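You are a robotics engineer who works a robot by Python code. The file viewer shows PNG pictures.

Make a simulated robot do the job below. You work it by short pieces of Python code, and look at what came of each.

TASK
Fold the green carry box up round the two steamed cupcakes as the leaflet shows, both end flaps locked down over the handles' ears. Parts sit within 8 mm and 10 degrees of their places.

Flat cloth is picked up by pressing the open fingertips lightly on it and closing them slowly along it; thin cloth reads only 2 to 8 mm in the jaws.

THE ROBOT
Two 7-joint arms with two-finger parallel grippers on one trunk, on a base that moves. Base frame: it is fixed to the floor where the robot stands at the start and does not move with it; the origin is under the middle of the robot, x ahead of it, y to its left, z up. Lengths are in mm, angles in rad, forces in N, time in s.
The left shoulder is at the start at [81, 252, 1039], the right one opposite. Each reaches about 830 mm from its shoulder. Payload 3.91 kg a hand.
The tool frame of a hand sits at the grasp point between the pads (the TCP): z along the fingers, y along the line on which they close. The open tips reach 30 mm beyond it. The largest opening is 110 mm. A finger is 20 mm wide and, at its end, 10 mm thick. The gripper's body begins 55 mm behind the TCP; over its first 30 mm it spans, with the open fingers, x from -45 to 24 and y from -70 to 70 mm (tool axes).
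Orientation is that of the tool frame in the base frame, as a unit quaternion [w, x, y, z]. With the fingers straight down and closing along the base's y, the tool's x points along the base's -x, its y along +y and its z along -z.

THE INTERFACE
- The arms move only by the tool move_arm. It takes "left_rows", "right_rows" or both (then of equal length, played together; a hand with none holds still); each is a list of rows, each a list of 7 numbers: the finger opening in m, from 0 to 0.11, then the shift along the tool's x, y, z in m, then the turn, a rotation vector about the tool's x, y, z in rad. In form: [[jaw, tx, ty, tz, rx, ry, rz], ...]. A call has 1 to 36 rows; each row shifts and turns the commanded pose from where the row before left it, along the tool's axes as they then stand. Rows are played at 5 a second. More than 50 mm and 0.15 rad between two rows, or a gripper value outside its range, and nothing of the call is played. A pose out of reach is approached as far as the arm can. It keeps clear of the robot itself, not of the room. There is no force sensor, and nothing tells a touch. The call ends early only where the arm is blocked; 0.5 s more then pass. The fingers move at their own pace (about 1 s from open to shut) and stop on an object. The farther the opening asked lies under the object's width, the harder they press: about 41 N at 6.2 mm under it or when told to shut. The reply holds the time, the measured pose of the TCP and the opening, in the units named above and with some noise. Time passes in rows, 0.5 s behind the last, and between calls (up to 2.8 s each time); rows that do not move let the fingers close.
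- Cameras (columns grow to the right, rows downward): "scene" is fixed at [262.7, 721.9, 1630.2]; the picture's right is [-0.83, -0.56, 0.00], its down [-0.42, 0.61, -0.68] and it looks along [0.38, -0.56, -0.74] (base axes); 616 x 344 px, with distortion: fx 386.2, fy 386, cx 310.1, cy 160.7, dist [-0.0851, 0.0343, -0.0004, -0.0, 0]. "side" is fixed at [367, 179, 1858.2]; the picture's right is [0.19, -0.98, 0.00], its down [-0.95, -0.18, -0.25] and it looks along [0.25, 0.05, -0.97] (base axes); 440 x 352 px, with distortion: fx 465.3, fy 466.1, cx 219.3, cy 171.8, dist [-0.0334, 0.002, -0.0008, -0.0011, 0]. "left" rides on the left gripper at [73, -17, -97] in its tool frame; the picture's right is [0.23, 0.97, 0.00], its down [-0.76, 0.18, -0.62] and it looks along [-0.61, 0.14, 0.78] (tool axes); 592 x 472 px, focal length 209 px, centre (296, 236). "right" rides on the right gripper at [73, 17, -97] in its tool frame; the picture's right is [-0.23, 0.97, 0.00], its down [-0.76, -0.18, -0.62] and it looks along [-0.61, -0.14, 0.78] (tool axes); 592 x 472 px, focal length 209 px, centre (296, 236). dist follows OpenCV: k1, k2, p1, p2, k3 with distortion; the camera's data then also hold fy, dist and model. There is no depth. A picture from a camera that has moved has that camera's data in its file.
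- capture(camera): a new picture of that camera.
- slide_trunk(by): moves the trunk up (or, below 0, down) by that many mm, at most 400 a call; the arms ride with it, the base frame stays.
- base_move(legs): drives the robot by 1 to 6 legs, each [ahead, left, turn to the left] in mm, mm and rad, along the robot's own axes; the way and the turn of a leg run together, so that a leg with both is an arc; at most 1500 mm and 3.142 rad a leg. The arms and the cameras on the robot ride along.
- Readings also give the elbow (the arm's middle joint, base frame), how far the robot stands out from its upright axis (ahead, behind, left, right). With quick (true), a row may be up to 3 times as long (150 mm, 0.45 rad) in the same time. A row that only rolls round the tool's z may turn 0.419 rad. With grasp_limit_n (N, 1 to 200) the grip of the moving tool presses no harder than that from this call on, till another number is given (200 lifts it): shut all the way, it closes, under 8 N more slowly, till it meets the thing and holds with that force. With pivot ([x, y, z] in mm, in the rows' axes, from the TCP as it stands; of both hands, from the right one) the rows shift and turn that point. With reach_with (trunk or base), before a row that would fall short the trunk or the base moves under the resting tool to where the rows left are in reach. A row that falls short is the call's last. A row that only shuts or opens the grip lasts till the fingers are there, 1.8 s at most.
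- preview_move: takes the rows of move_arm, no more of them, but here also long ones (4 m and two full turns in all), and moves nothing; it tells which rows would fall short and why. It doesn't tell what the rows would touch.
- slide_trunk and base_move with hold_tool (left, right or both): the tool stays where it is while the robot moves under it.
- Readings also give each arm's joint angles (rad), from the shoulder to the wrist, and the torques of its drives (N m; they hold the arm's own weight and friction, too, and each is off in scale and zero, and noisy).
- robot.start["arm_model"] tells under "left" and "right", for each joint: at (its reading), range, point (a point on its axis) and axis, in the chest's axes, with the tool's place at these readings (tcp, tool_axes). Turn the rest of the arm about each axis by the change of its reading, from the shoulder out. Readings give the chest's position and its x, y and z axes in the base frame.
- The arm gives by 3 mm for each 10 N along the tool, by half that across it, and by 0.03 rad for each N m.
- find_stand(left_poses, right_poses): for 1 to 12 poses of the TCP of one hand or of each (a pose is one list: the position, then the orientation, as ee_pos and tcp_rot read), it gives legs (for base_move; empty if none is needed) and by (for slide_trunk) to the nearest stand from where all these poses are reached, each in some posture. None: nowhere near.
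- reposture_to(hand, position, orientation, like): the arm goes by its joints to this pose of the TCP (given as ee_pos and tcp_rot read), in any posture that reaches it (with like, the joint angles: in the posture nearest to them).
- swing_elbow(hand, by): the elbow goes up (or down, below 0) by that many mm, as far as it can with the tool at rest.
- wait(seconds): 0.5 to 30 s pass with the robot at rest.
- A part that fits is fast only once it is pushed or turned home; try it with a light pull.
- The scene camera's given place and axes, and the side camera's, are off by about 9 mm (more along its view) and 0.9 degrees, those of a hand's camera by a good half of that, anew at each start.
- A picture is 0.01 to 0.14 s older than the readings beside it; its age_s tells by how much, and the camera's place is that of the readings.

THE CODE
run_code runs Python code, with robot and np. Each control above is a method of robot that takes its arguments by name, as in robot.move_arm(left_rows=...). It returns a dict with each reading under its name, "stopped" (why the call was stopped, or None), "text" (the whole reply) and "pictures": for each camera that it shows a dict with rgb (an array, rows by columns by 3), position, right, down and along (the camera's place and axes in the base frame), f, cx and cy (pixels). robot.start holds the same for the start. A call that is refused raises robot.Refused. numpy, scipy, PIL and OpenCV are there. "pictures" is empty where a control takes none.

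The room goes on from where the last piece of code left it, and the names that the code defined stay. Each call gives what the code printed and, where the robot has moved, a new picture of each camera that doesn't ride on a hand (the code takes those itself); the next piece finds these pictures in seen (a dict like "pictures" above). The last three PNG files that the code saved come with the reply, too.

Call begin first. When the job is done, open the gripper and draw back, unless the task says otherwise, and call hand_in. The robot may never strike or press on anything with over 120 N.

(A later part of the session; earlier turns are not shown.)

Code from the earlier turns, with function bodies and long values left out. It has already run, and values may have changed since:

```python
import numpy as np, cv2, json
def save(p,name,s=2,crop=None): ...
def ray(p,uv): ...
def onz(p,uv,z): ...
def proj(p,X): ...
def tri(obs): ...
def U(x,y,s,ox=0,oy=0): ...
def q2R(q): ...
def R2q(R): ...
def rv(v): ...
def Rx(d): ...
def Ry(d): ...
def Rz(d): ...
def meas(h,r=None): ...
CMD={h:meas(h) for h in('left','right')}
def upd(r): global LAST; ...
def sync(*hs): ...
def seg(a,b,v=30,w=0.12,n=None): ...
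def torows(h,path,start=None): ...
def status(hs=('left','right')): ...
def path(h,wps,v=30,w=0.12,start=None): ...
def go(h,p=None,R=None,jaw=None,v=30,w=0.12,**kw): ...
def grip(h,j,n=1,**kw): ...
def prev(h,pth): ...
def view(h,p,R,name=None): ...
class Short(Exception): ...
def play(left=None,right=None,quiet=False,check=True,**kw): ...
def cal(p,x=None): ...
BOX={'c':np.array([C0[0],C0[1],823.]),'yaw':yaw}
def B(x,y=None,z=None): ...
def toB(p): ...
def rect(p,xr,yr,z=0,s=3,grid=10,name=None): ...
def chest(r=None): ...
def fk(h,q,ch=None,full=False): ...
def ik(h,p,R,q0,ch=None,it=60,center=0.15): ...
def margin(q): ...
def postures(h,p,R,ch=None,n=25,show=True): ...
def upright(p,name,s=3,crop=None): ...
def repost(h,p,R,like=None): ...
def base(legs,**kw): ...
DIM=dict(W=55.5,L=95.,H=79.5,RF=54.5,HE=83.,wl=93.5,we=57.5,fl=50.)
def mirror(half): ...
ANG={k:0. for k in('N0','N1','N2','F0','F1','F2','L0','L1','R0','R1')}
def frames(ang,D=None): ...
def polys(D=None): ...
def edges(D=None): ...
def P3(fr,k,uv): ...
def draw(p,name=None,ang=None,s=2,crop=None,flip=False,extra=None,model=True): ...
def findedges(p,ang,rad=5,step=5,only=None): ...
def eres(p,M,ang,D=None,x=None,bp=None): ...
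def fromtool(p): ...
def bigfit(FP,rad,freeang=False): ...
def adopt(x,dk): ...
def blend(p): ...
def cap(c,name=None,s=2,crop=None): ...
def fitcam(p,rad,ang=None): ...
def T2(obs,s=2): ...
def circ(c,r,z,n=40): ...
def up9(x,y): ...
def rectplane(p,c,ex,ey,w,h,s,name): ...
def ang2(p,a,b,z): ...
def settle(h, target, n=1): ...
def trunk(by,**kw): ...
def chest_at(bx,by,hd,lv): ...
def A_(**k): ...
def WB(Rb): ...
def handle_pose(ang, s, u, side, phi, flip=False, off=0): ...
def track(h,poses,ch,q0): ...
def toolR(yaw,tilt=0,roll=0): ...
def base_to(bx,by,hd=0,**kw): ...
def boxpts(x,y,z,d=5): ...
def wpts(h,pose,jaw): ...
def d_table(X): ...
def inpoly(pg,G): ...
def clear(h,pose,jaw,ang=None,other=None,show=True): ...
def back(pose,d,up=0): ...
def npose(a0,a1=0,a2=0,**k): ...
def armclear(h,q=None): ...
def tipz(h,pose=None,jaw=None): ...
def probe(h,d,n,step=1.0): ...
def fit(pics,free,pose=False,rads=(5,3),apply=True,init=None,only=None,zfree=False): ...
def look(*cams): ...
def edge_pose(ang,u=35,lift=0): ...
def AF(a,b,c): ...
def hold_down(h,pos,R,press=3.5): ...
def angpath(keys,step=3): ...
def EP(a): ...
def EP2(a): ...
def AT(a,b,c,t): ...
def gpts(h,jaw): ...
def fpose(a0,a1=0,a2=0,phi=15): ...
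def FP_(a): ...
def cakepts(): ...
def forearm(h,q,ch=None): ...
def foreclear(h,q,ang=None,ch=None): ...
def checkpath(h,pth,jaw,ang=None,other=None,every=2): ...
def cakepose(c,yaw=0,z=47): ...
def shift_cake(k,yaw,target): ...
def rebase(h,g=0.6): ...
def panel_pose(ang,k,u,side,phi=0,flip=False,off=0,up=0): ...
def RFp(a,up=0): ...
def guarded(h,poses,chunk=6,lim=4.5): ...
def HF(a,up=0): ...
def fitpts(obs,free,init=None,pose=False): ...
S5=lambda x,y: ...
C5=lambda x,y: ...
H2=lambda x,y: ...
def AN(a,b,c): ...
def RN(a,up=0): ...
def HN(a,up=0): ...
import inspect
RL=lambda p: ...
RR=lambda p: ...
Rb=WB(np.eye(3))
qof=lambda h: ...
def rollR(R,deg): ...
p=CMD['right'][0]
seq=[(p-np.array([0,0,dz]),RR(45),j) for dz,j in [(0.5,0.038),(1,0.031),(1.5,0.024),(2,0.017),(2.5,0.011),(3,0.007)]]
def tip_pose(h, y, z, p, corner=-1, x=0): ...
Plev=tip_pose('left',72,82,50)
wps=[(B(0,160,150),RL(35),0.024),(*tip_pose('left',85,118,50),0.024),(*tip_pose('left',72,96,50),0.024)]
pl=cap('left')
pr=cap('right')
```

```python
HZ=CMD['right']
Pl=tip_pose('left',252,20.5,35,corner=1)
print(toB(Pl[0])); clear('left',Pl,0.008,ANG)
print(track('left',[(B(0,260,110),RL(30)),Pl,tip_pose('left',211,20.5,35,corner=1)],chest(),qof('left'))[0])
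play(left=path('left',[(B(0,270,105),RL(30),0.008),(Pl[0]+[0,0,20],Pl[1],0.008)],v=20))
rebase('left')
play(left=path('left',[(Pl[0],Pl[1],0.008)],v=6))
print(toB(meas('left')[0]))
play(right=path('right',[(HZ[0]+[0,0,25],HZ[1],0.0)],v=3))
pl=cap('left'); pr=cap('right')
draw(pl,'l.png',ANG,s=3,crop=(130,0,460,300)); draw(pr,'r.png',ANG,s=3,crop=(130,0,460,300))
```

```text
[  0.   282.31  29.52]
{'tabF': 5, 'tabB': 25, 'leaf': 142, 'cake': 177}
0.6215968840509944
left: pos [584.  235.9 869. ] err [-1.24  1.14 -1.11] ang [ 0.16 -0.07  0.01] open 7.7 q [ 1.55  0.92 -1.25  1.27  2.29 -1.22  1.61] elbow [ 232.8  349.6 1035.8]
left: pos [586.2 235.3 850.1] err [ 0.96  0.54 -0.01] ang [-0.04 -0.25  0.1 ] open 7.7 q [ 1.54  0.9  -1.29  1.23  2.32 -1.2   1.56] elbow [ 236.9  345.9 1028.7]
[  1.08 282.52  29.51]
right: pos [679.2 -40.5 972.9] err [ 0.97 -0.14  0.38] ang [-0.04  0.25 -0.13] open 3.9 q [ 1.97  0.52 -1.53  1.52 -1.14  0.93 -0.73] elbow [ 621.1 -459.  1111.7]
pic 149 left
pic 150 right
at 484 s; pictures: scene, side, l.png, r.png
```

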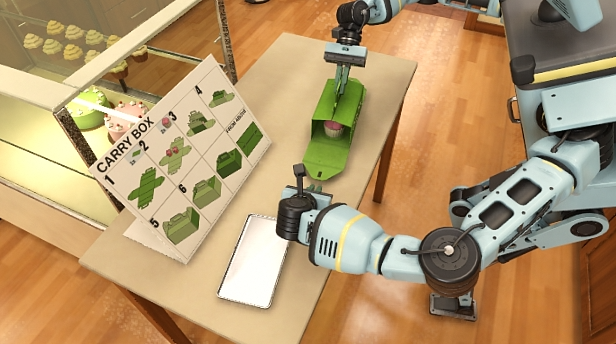

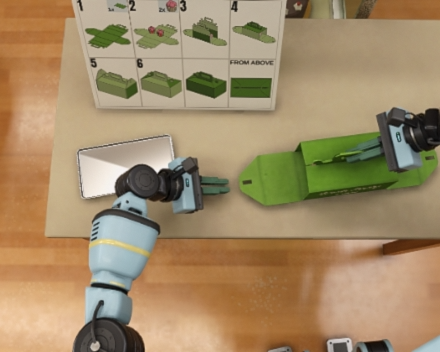

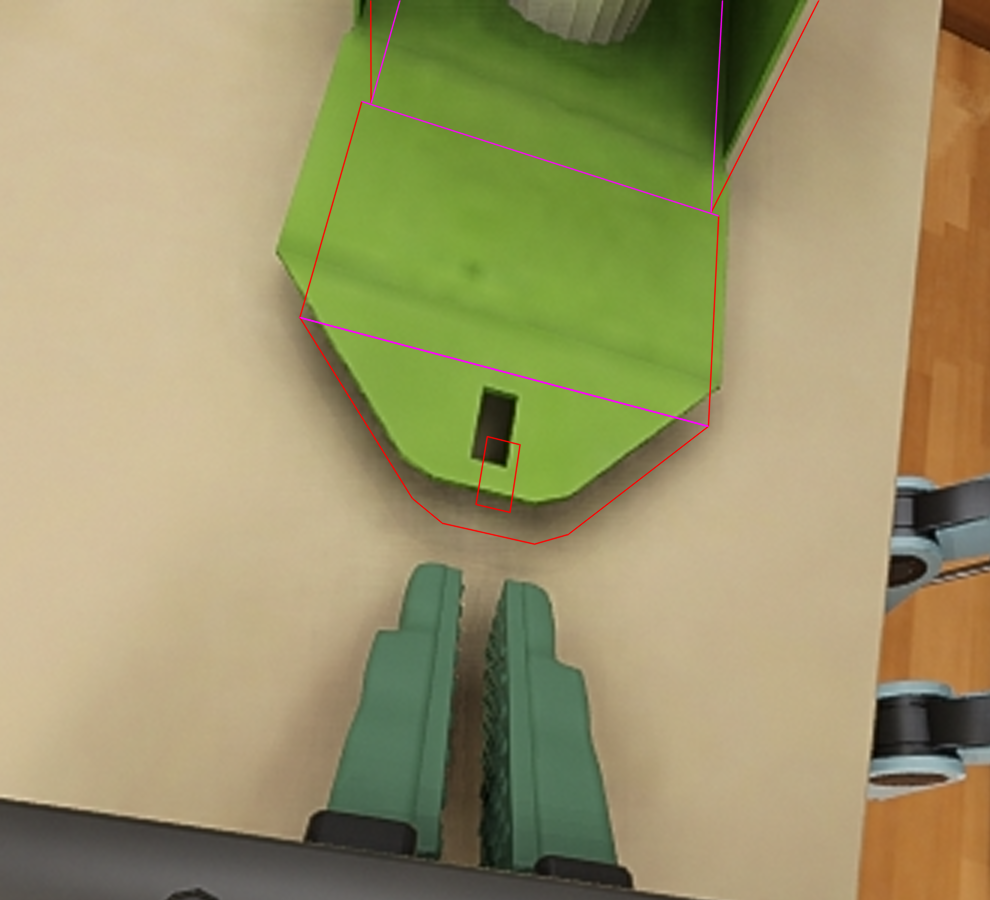

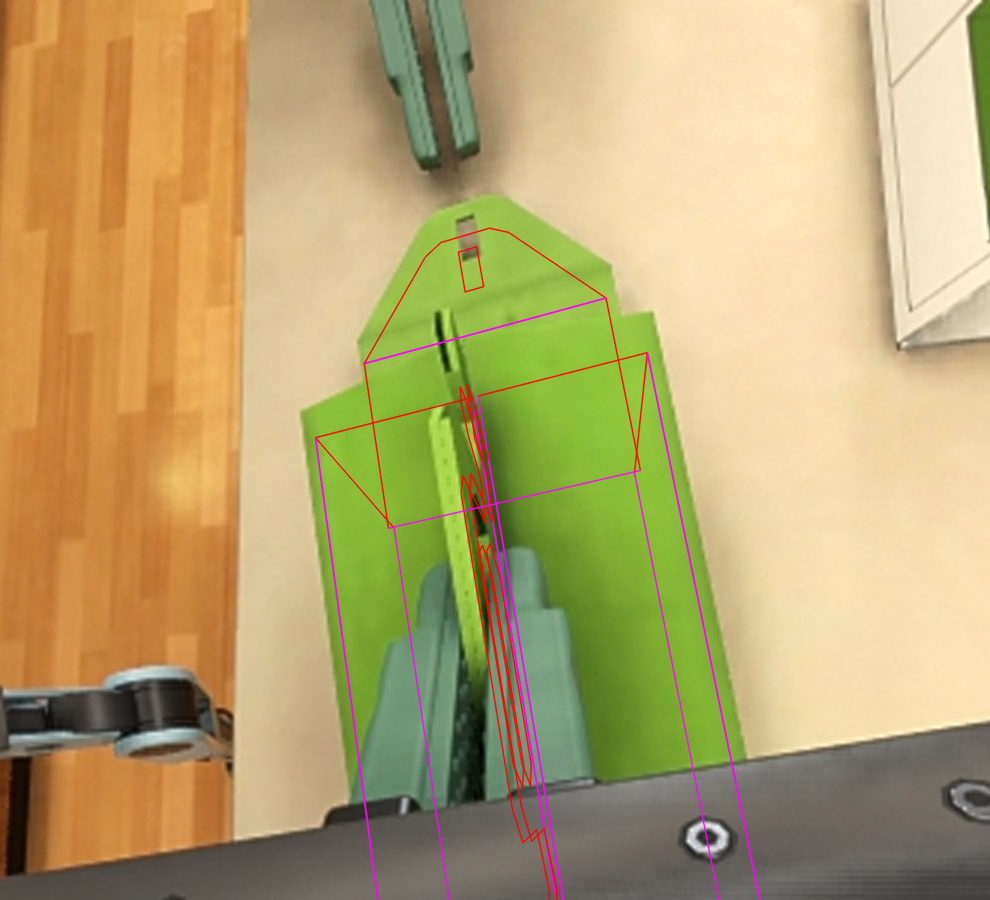

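```python
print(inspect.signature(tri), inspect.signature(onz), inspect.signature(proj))
def px(x,y,s,crop): return ((x+0.5)/s-0.5+crop[0],(y+0.5)/s-0.5+crop[1])
cr=(130,0)
try:
    o=tri([(pl,px(489,462,3,cr)),(pr,px(465,216,3,cr))]); print(o); print(toB(o if not isinstance(o,tuple) else o[0]))
except Exception as e: print('err',e)
play(right=path('right',[(HZ[0]+[0,0,42],HZ[1],0.0)],v=3))
pl=cap('left'); pr=cap('right')
draw(pl,'l.png',ANG,s=3,crop=(130,0,460,300),model=False); draw(pr,'r.png',ANG,s=3,crop=(130,0,460,300),model=False)
```

```text
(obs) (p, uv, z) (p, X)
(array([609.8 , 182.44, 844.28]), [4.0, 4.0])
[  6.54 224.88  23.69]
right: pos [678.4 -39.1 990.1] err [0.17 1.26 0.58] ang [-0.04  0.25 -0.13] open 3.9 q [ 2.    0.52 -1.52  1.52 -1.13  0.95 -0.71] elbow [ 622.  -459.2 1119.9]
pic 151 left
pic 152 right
at 485 s; pictures: scene, side, l.png, r.png
```

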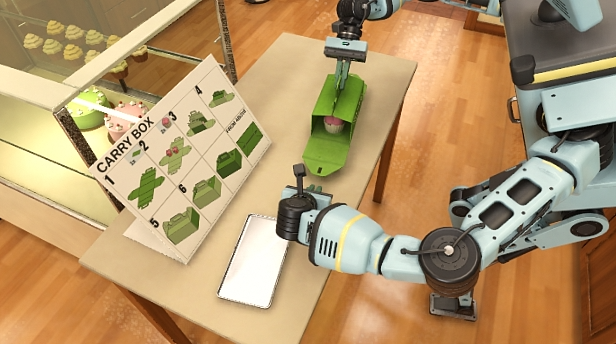

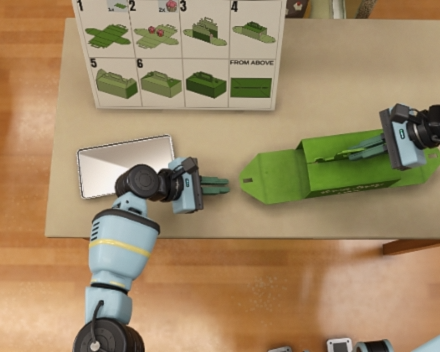

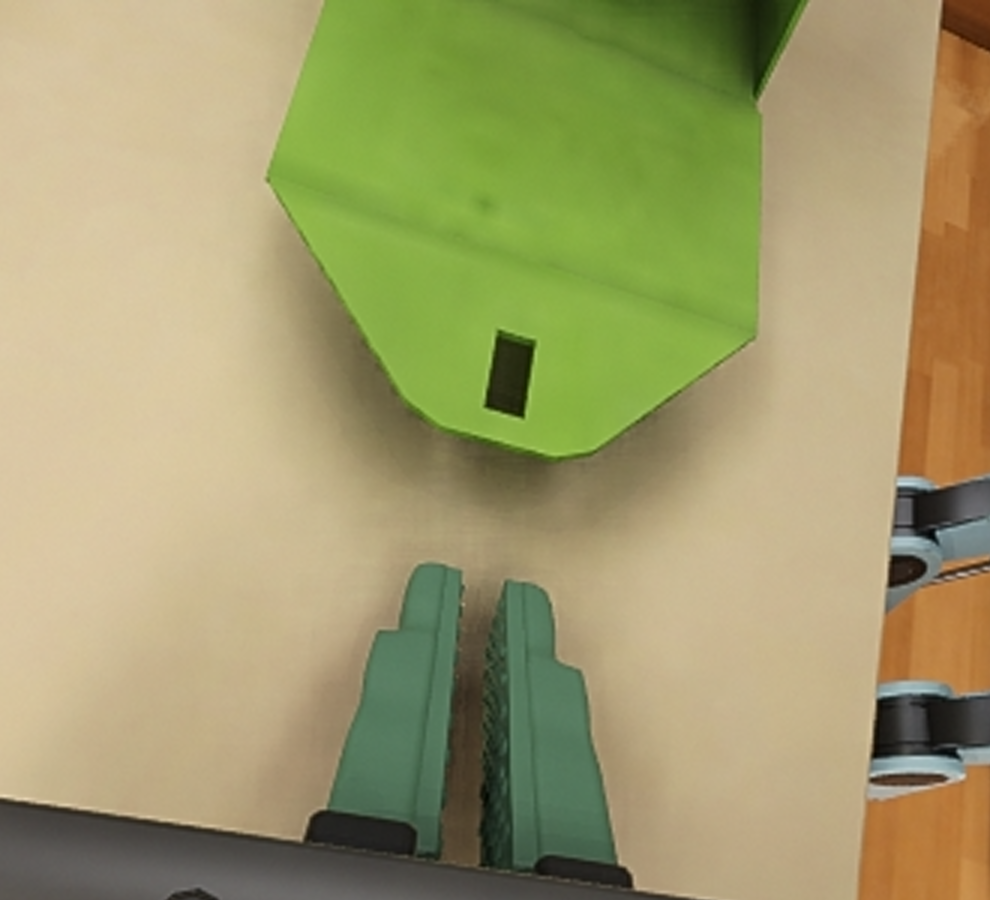

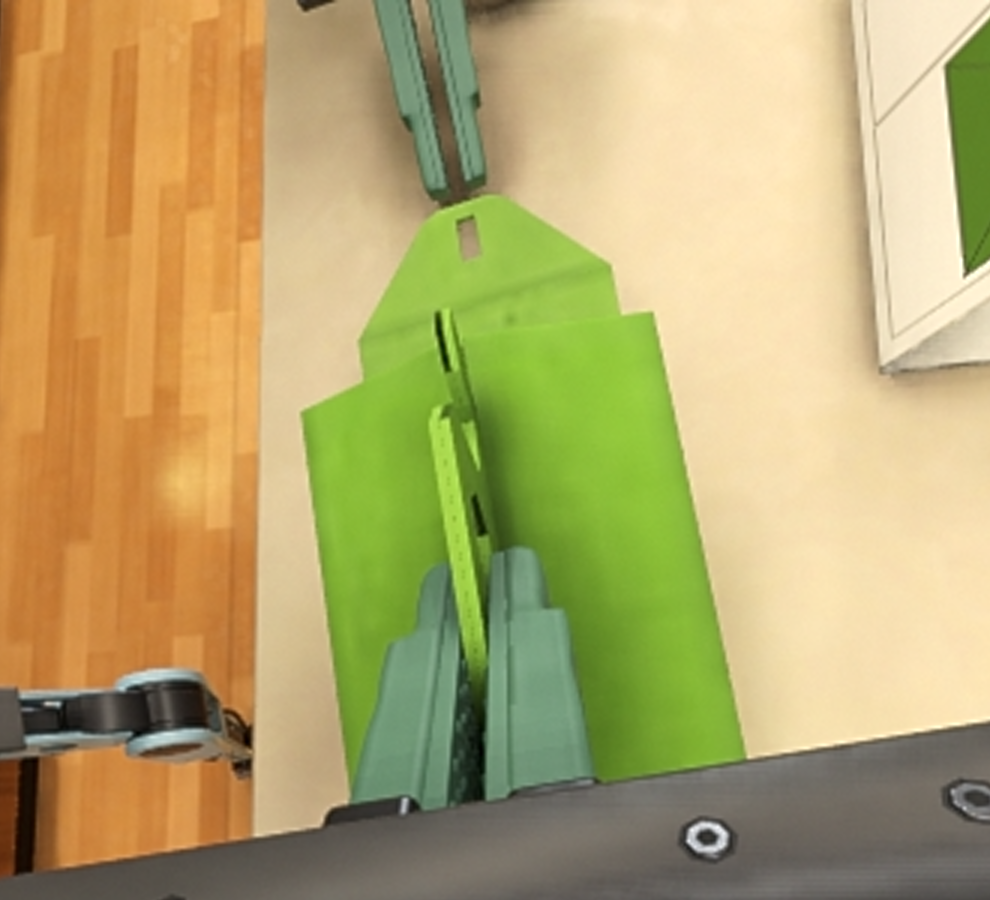

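```python
for a,b in [((505,413),(465,216)),((517,337),(472,259)),((268,179),(611,265)),((757,338),(360,343))]:
    for f in (lambda p:p, cal):
        o=tri([(f(pl),px(*a,3,cr)),(f(pr),px(*b,3,cr))]); print(np.round(toB(o[0]),1),o[1],end=' | ')
    print()
```

```text
[  6.2 225.3  40.2] [3.8, 3.8] | [  3.2 221.8  34. ] [0.5, 0.5] | 
[  6.1 204.6  39.6] [3.9, 3.9] | [  3.1 201.1  33.3] [0.6, 0.6] | 
[ 62.8 183.7  41.2] [3.7, 3.7] | [ 60.4 179.5  34.4] [0.3, 0.3] | 
[-51.3 181.5  36.6] [3.2, 3.2] | [-54.5 178.7  30.4] [0.1, 0.1] |
at 485 s; pictures: none, as the robot has not moved
```

```python
LW=DIM['HE']; LF=DIM['fl']
def push_pose(h,th,psi,p,s=36,x=0,gap=1.2):
    # fingertip pushing the outer face of the end flap; th wall angle, psi absolute flap angle, p tool pitch
    t,ps_,pp=np.radians([th,psi,p])
    Hf=np.array([95,0])+LW*np.array([np.cos(t),np.sin(t)])
    d1=np.array([np.cos(ps_),np.sin(ps_)]); n1=np.array([np.sin(ps_),-np.cos(ps_)])
    if psi<p:
        C=Hf+LF*d1+gap*n1+(LF-s)*np.array([-np.cos(pp),-np.sin(pp)]); c=1
    else:
        C=Hf+s*d1+gap*n1; c=1 if psi-p<=90 else -1
    return tip_pose(h,C[0],C[1],p,corner=c,x=x)
play(left=path('left',[(*tip_pose('left',211,20.5,35,corner=1,x=2),0.008)],v=6))
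P18=push_pose('left',18,18,35,s=33,x=1)
print(toB(P18[0]), toB(CMD['left'][0]))
n=16
pL0=CMD['left'][0]; pR0=CMD['right'][0]; pR1=HZ[0]+[0,0,2]
play(left=[(pL0+(P18[0]-pL0)*min(1,2*(i+1)/n),P18[1],0.008) for i in range(n)], right=[(pR0+(pR1-pR0)*(i+1)/n,HZ[1],0.0) for i in range(n)])
ANG.update(L0=17,L1=1)
pl=cap('left'); pr=cap('right')
draw(pl,'l.png',ANG,s=3,crop=(130,0,460,300)); draw(pr,'r.png',ANG,s=3,crop=(130,0,460,300))
```

```text
left: pos [599.2 194.9 849.4] err [-1.05 -1.65 -0.71] ang [ 0.16 -0.07  0.01] open 7.7 q [ 1.54  0.86 -1.29  1.3   2.27 -1.12  1.65] elbow [ 246.3  337.2 1027.5]
[  1.   238.94  39.29] [  2.   241.31  29.52]
left: pos [601.1 193.7 860.5] err [ 1.04 -0.29  0.61] ang [ 0.16 -0.07  0.01] open 7.7 q [ 1.56  0.87 -1.28  1.32  2.27 -1.13  1.67] elbow [ 246.1  342.9 1029.4]
right: pos [678.5 -40.5 949.5] err [ 0.27 -0.14 -0.02] ang [-0.04  0.07 -0.13] open 3.9 q [ 1.93  0.52 -1.54  1.52 -1.17  0.9  -0.74] elbow [ 619.3 -461.  1096.4]
pic 153 left
pic 154 right
at 490 s; pictures: scene, side, l.png, r.png
```

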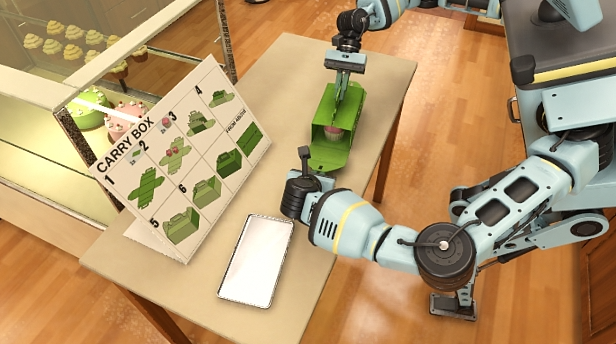

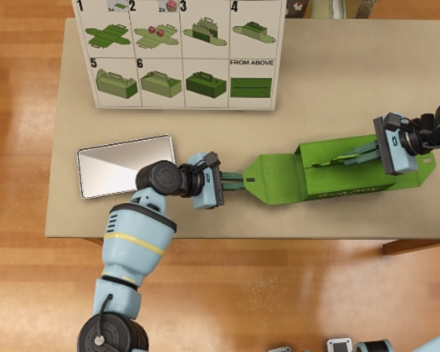

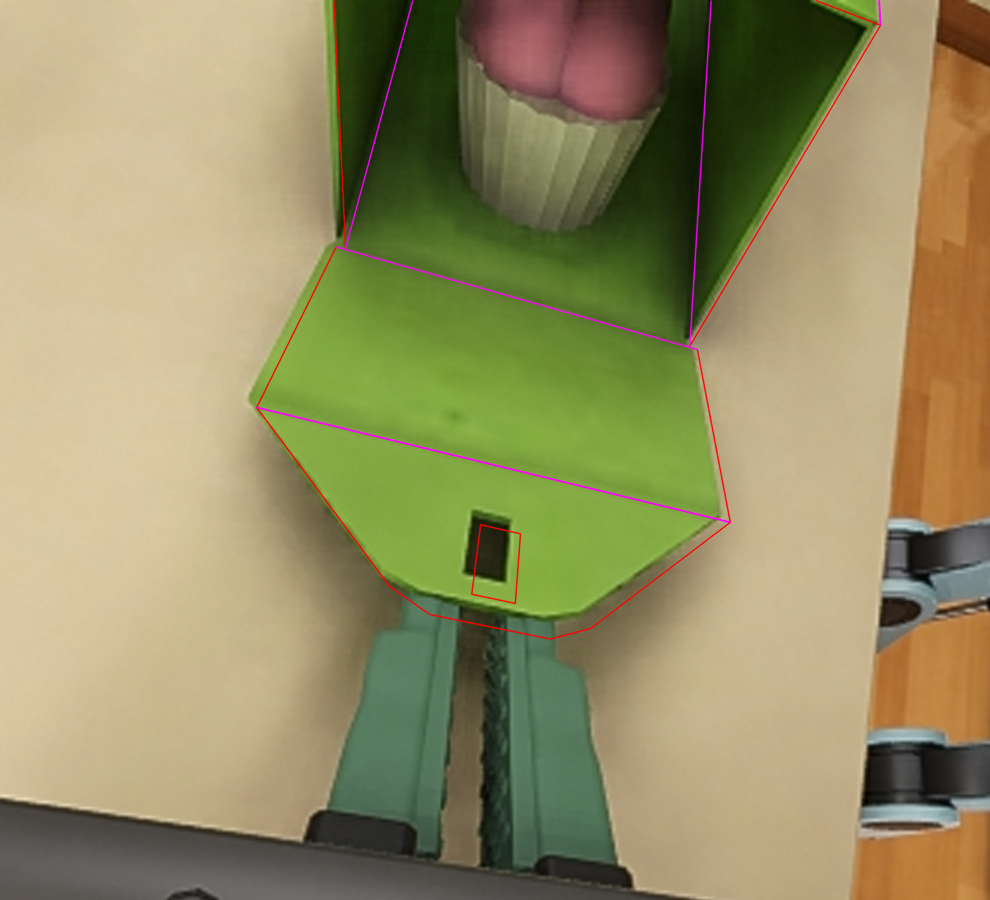

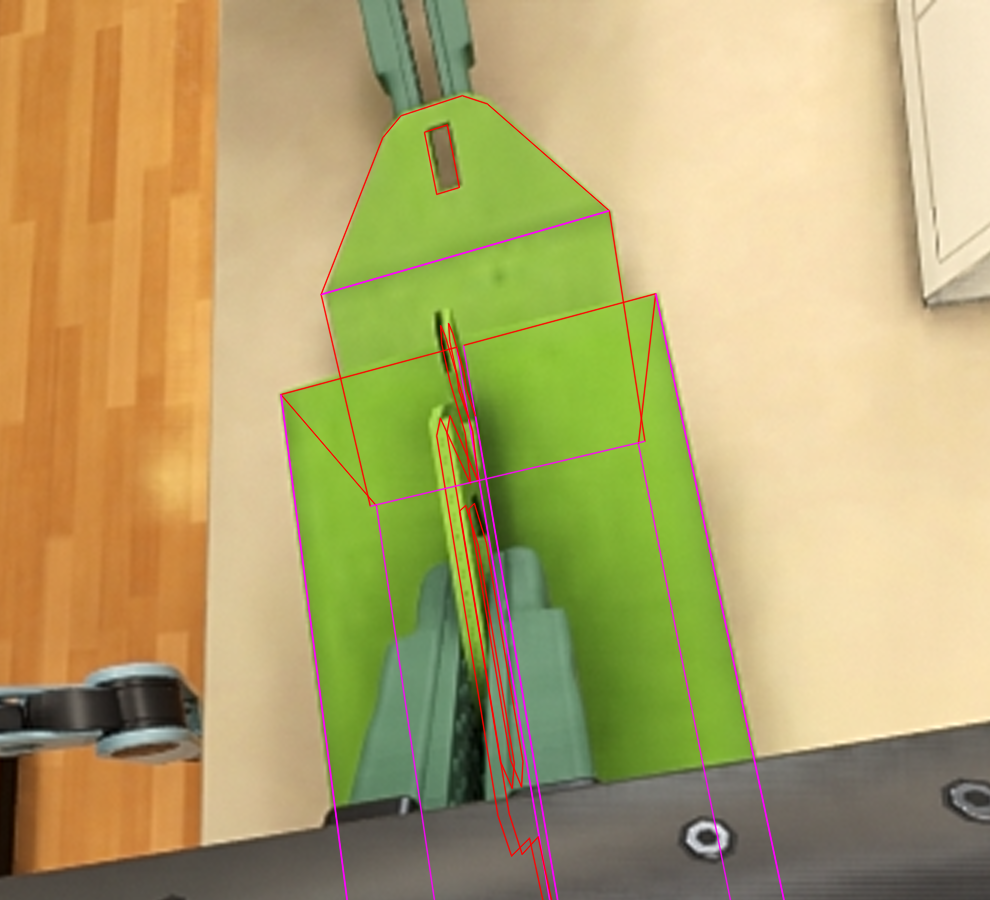

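```python
ex=Rb[:,0]
play(right=path('right',[(HZ[0]+ex*1.0,HZ[1],0.0)],v=1))
keys=[(th,th+min(9,th*0.2)) for th in np.arange(20,91,4.0)]+[(90,103),(90,108)]
poses=[push_pose('left',th,ps_,35,s=34,x=1.5) for th,ps_ in keys]
for P in poses[::6]+poses[-1:]:
    clear('left',P,0.008,A_(L0=0,L1=0),other=(CMD['right'],0.004))
guarded('left',poses[:10],chunk=5)
ANG.update(L0=keys[9][0],L1=keys[9][1]-keys[9][0])
pl=cap('left'); pr=cap('right')
draw(pl,'l.png',ANG,s=3,crop=(130,0,460,300)); draw(pr,'r.png',ANG,s=3,crop=(130,0,460,300))
```

```text
right: pos [678.6 -40.3 947.1] err [-0.57 -0.26 -0.42] ang [-0.04  0.07 -0.13] open 3.9 q [ 1.92  0.52 -1.54  1.51 -1.17  0.9  -0.75] elbow [ 621.3 -459.2 1094.5]
{'tabF': 24, 'tabB': 44, 'leaf': 140, 'cake': 132, 'hand': 201}
{'tabF': 69, 'tabB': 89, 'leaf': 157, 'cake': 111, 'hand': 159}
{'tabF': 95, 'tabB': 115, 'leaf': 165, 'cake': 88, 'hand': 115}
{'tabF': 102, 'tabB': 122, 'leaf': 162, 'cake': 58, 'F:N2': 12, 'F:F2': 12, 'hand': 68}
{'tabF': 101, 'tabB': 121, 'leaf': 161, 'cake': 55, 'F:N1': 19, 'F:N2': 9, 'F:F1': 19, 'F:F2': 9, 'hand': 66}
left: pos [617.1 146.  931.1] err [0.12 0.54 1.83] ang [ 0.02 -0.17  0.07] open 7.7 q [ 1.69  0.86 -1.31  1.48  2.23 -1.08  1.91] elbow [ 262.7  342.3 1056.7]
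pic 155 left
pic 156 right
at 494 s; pictures: scene, side, l.png, r.png
```

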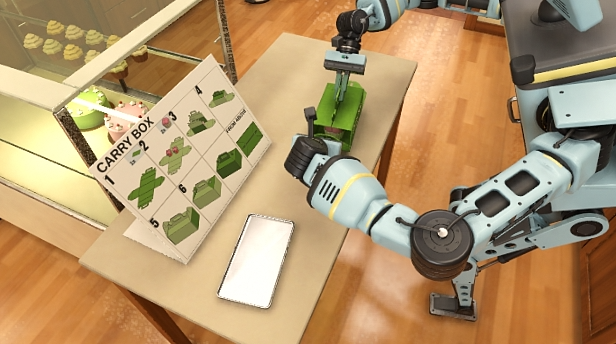

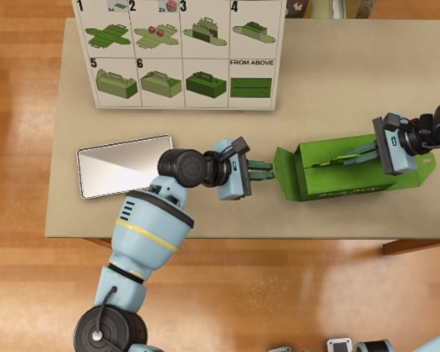

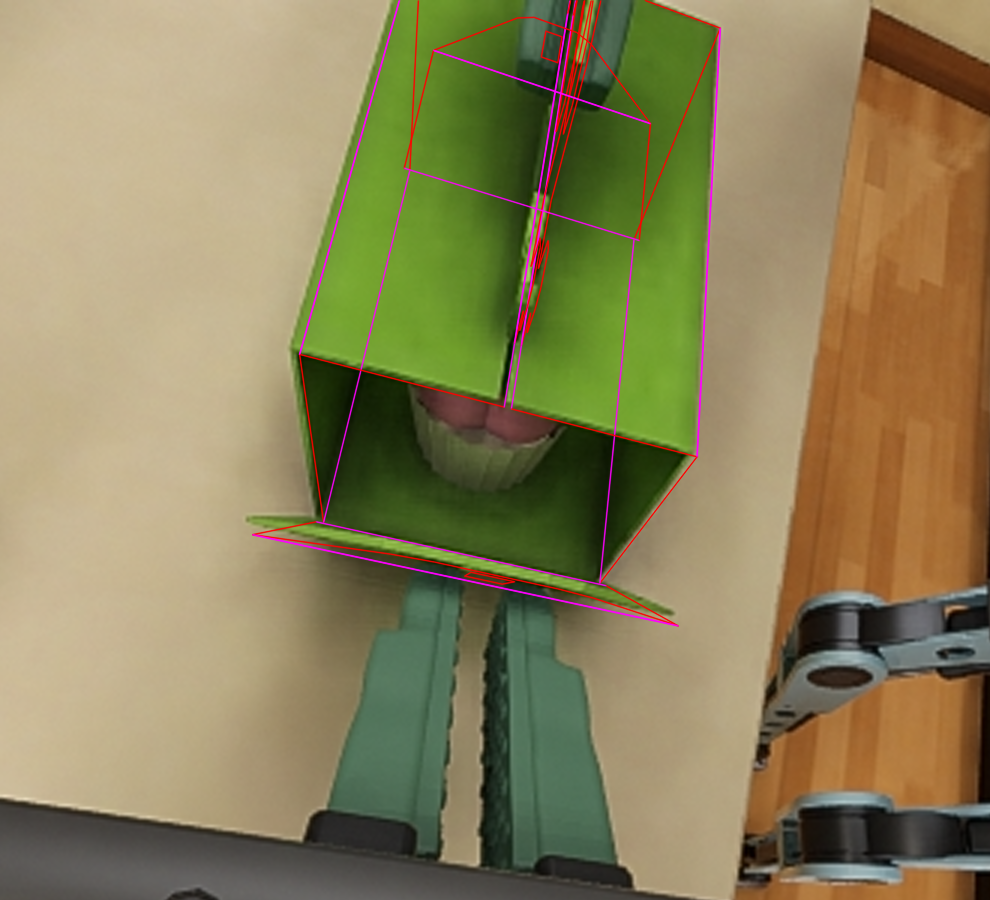

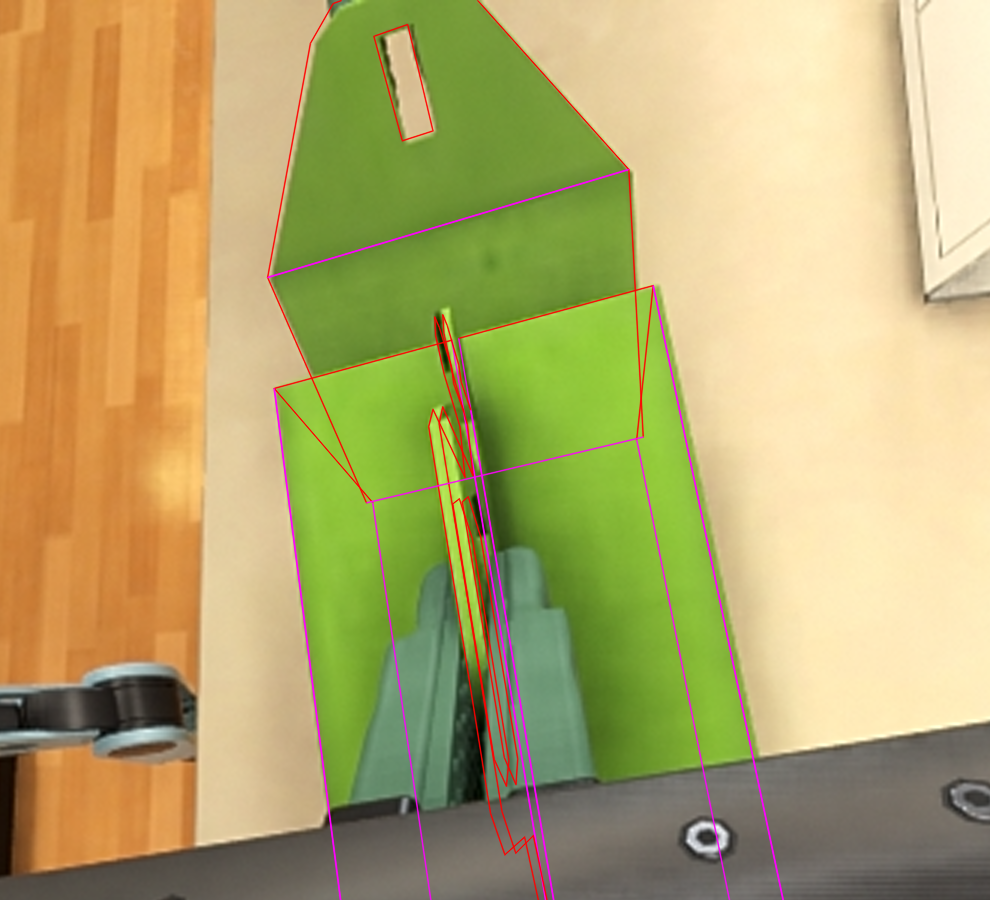

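```python
guarded('left',poses[10:],chunk=5)
upd(robot.wait(seconds=1))
ANG.update(L0=90,L1=18)
pl=cap('left'); pr=cap('right')
draw(pl,'l.png',ANG,s=4,crop=(170,20,430,290)); draw(pr,'r.png',ANG,s=4,crop=(170,0,430,270))
```

```text
left: pos [640.4  77.5 946.4] err [ 0.52 -0.12  0.42] ang [ 0.15 -0.26  0.03] open 7.6 q [ 1.75  0.74 -1.36  1.53  2.16 -0.97  2.06] elbow [ 296.6  324.1 1061.9]
pic 157 left
pic 158 right
at 498 s; pictures: scene, side, l.png, r.png
```

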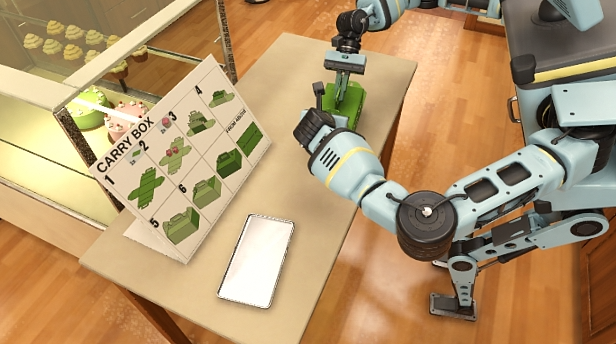

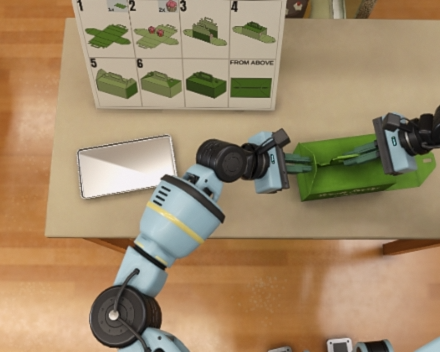

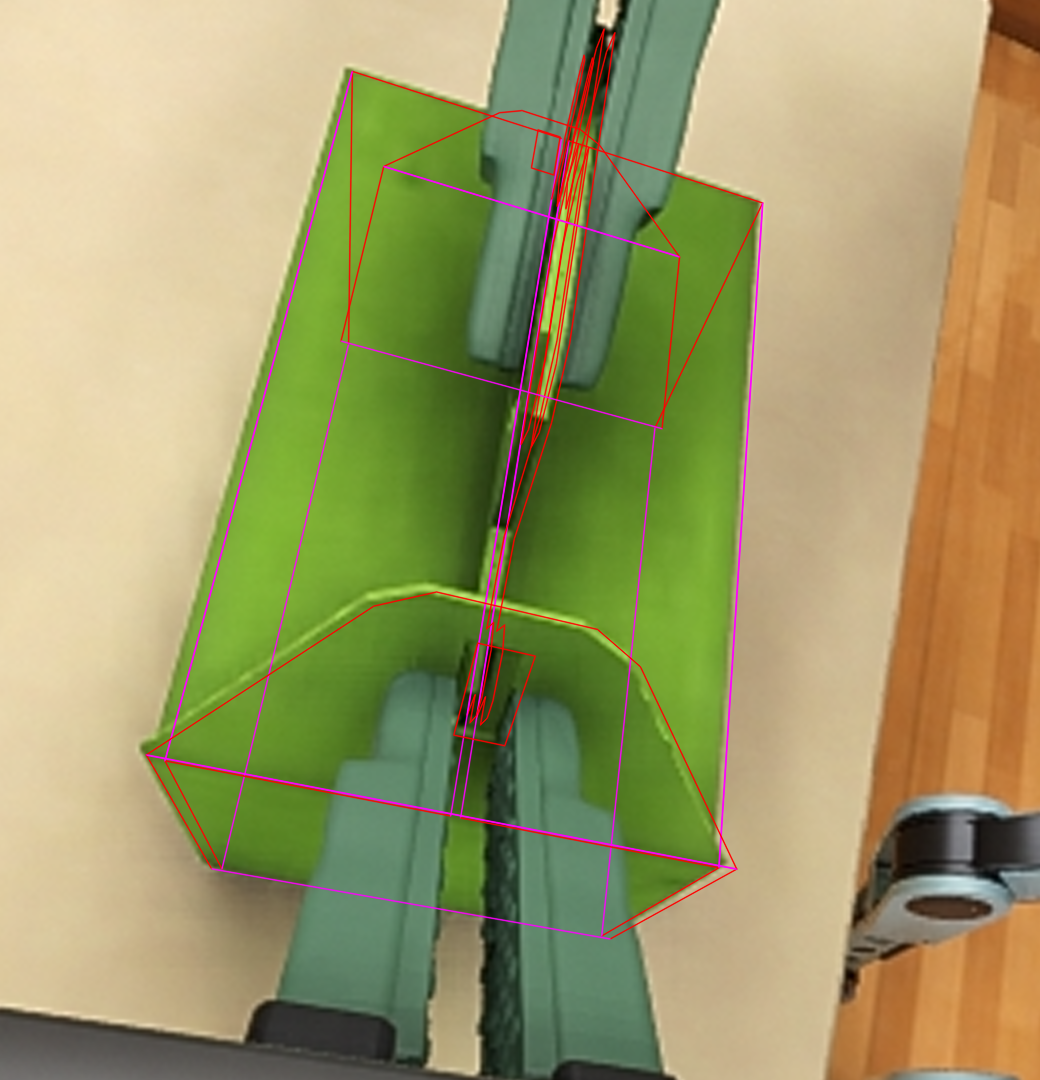

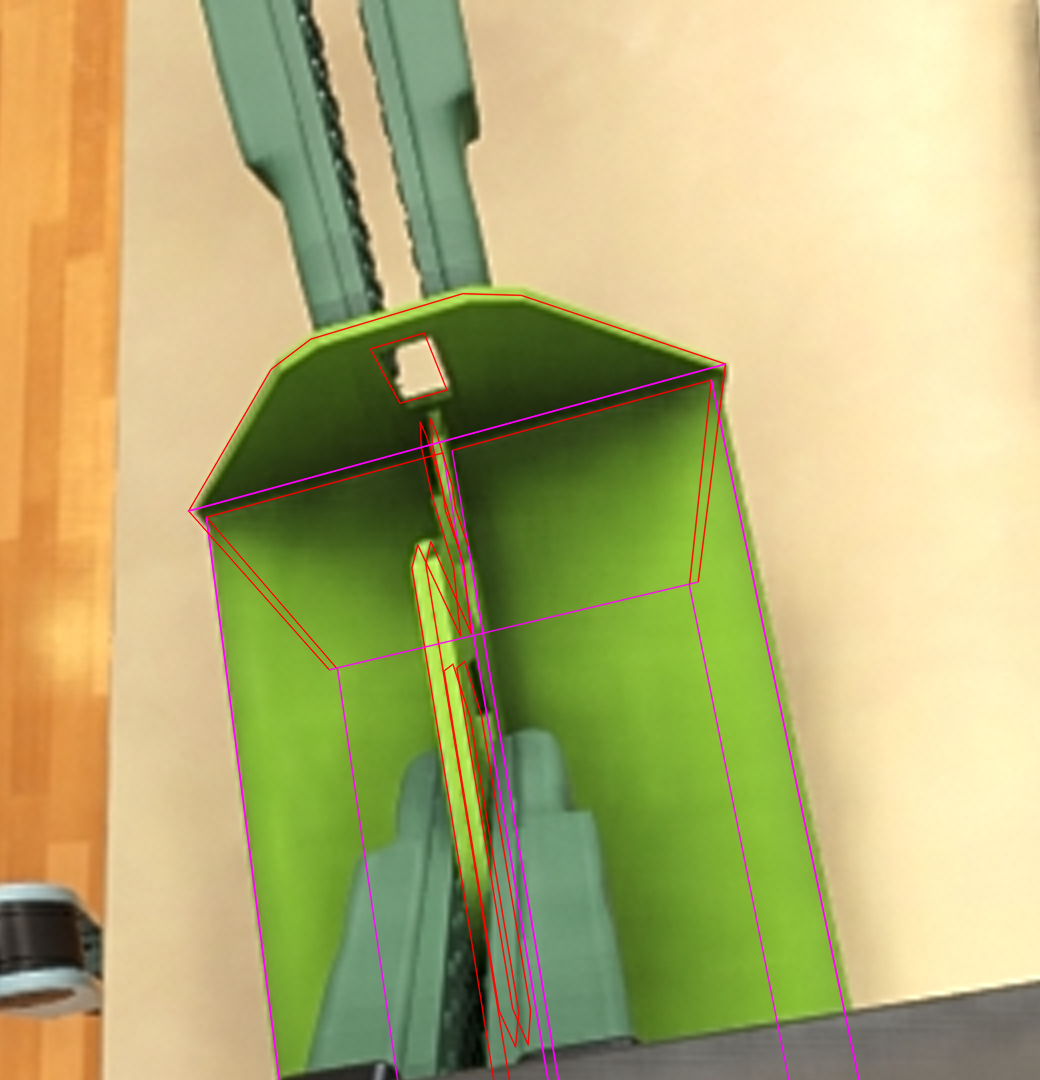

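```python
backp=[push_pose('left',th,ps_,35,s=34,x=1.5) for th,ps_ in [(90,100),(84,92),(78,85),(72,78),(66,70),(60,62),(54,54),(48,48),(44,44)]]
play(left=[(P[0],P[1],0.008) for P in backp])
play(left=path('left',[(CMD['left'][0]+Rb@np.array([0,20,0]),RL(35),0.008),(B(0,250,160),RL(35),0.008)],v=20))
pl=cap('left'); pr=cap('right')
ANG.update(L0=57,L1=0)
fit([pl,pr],['L0','L1'],pose=True,only=['L0','L1'])
draw(pl,'l.png',ANG,s=4,crop=(170,20,430,290)); draw(pr,'r.png',ANG,s=4,crop=(170,0,430,270))
```

```text
left: pos [609.5 166.7 910.4] err [-0.04 -0.77 -0.08] ang [ 0.05 -0.12  0.13] open 7.7 q [ 1.63  0.87 -1.28  1.43  2.23 -1.11  1.83] elbow [ 254.3  344.5 1048.6]
left: pos [596.5 204.  982.1] err [ 0.92 -0.15  1.51] ang [ 0.05 -0.12  0.13] open 7.7 q [ 1.74  0.95 -1.24  1.44  2.28 -1.25  1.88] elbow [ 238.3  356.2 1078.7]
pic 159 left
pic 160 right
n [65, 46] med 0.33 {'L0': 58.0, 'L1': -8.9} [677.03 -33.41 820.59] 18.89
at 502 s; pictures: scene, side, l.png, r.png
```

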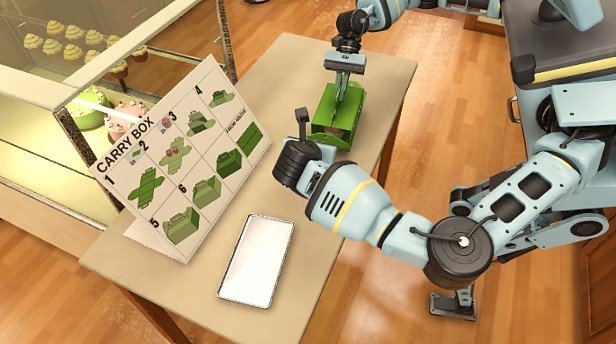

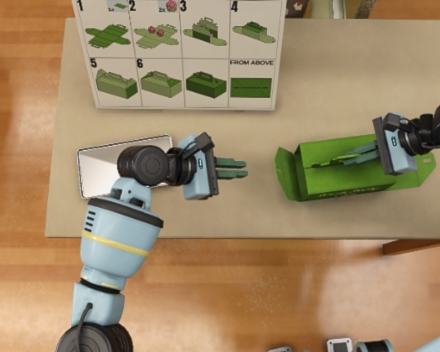

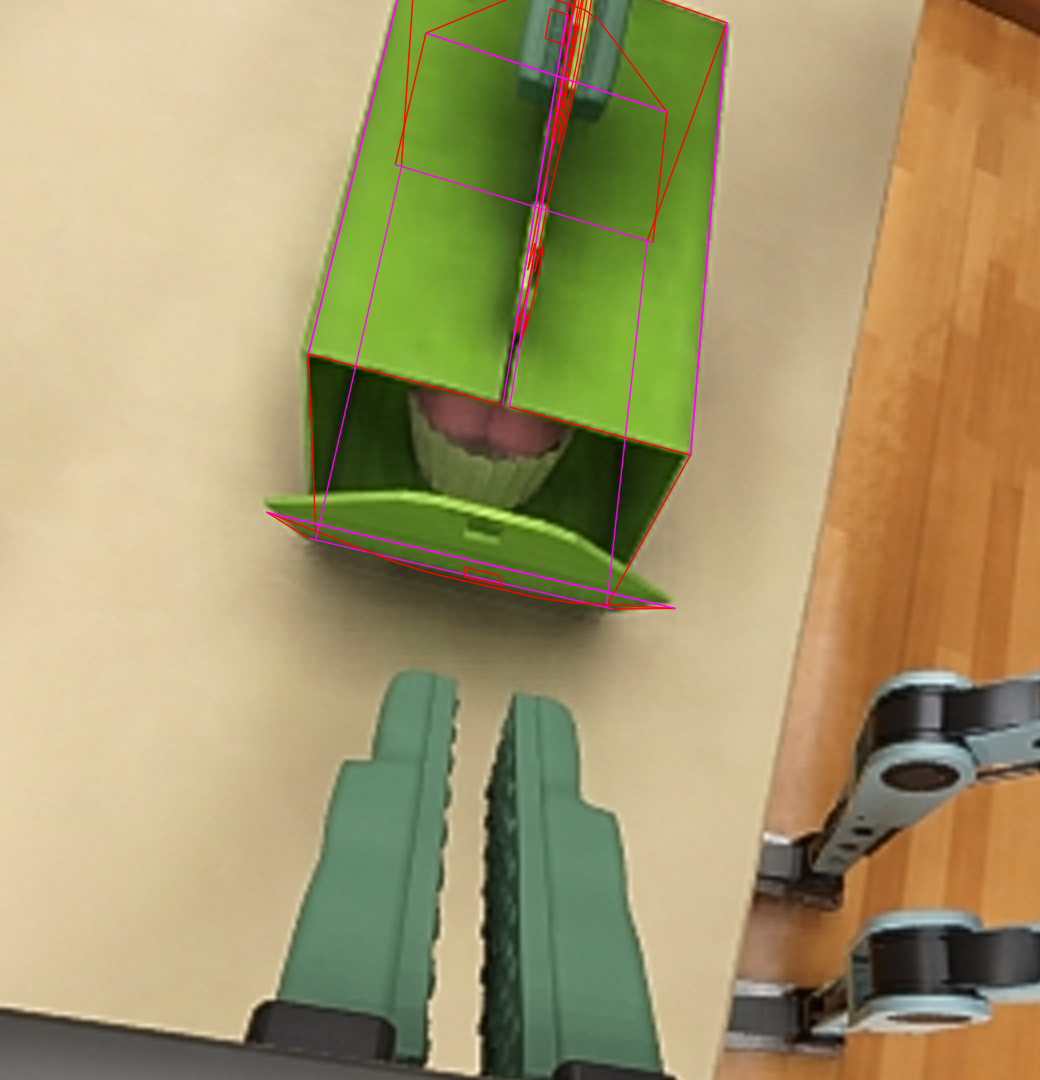

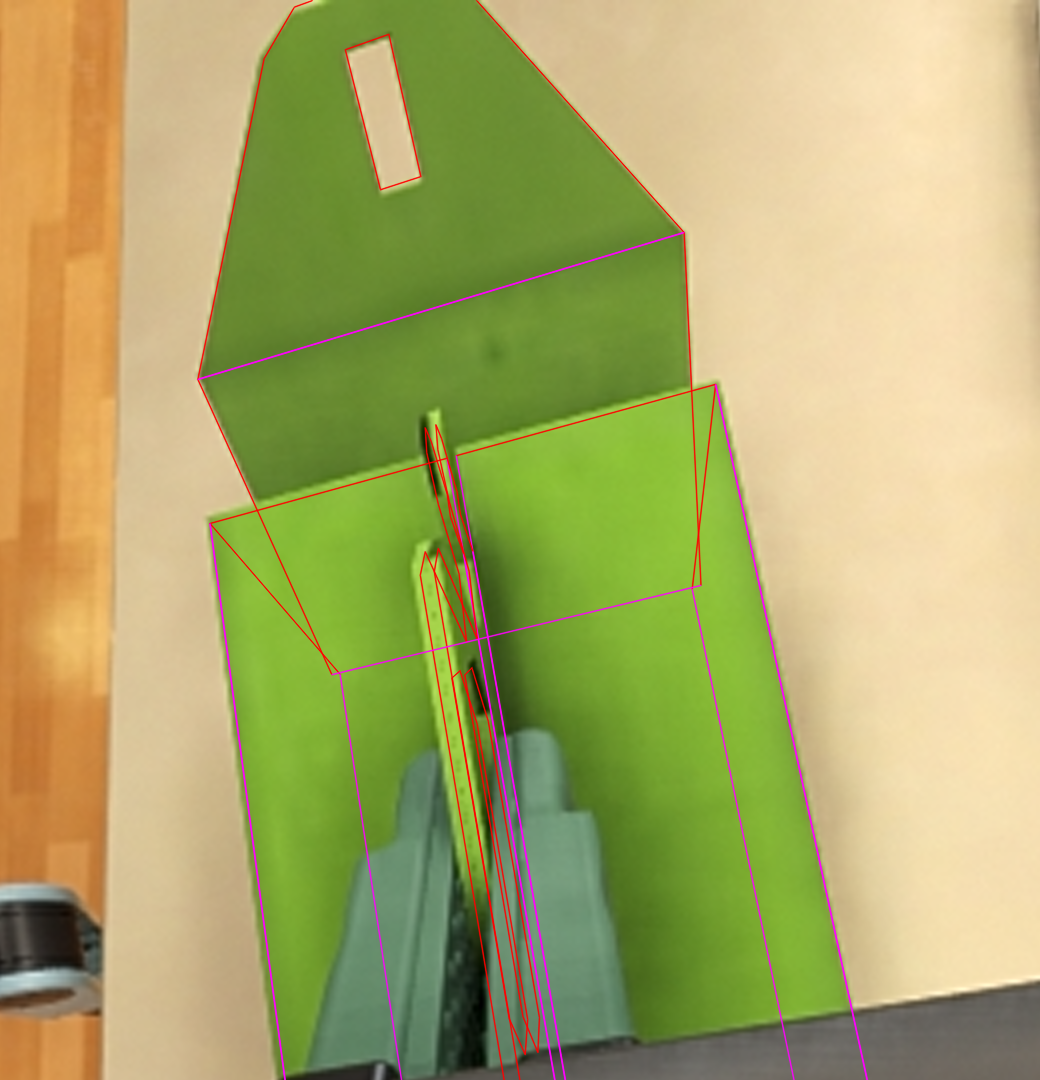

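```python
BOX['c']=np.array([676.8,-32.4,820.59]); BOX['yaw']=18.7
ANG.update(L0=60,L1=2)
p=CMD['right'][0]
play(right=[(p+np.array([0,0,dz]),RR(45),j) for dz,j in [(0,0.008),(0,0.015),(0.5,0.025),(1,0.035),(2,0.048),(3,0.06),(4,0.075),(5,0.09),(6,0.11),(6,0.11)]])
play(right=path('right',[(B(0,-45,185),RR(45),0.11),(B(0,-160,190),RR(35),0.11),(B(0,-190,125),RR(20),0.024)],v=22))
ANG.update(N0=72.3,N1=91,N2=-89,F0=72.2,F1=92.9,F2=-89.6)
print(clear('left',(B(0,8,134),RL(45)),0.11,ANG,other=(CMD['right'],0.024)))
play(left=path('left',[(B(0,190,215),RL(45),0.11),(B(0,90,205),RL(45),0.11),(B(0,45,185),RL(45),0.11)],v=22))
rebase('left')
ps=look('left','right','scene','side')
draw(ps[0],'l.png',ANG,s=3,crop=(130,0,460,300)); draw(ps[1],'r.png',ANG,s=3,crop=(130,0,460,300))
```

```text
right: pos [678.9 -40.1 953. ] err [-0.27 -0.06 -0.52] ang [ 0.04  0.25 -0.36] open 109.9 q [ 1.93  0.52 -1.54  1.51 -1.17  0.91 -0.74] elbow [ 620.6 -458.8 1098.8]
right: pos [ 735.  -213.6  945.8] err [-2.72 -1.23  0.21] ang [-0.02  0.36 -0.07] open 67.8 q [ 1.55  0.9  -1.2   1.44 -0.65  1.08 -1.44] elbow [ 562.9 -588.3 1036.5]
{'tabF': 107, 'tabB': 142, 'leaf': 164, 'cake': 67, 'F:N2': 12, 'F:F2': 13, 'hand': 142}
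{'tabF': 107.00572875253816, 'tabB': 142.36106781186547, 'leaf': np.float64(164.38150338810323), 'cake': np.float64(67.28419630284915), 'F:N2': np.float64(11.783577657771549), 'F:F2': np.float64(13.302626896151134), 'hand': np.float64(142.05712516855735)}
left: pos [ 663.    12.3 1007.4] err [0.63 2.08 1.81] ang [ 0.02 -0.13  0.12] open 109.8 q [ 1.95  0.56 -1.41  1.52  1.98 -1.06  2.4 ] elbow [ 352.6  293.6 1109.8]
pic 161 left
pic 162 right
pic 163 scene
pic 164 side
at 526 s; pictures: scene, side, l.png, r.png
```

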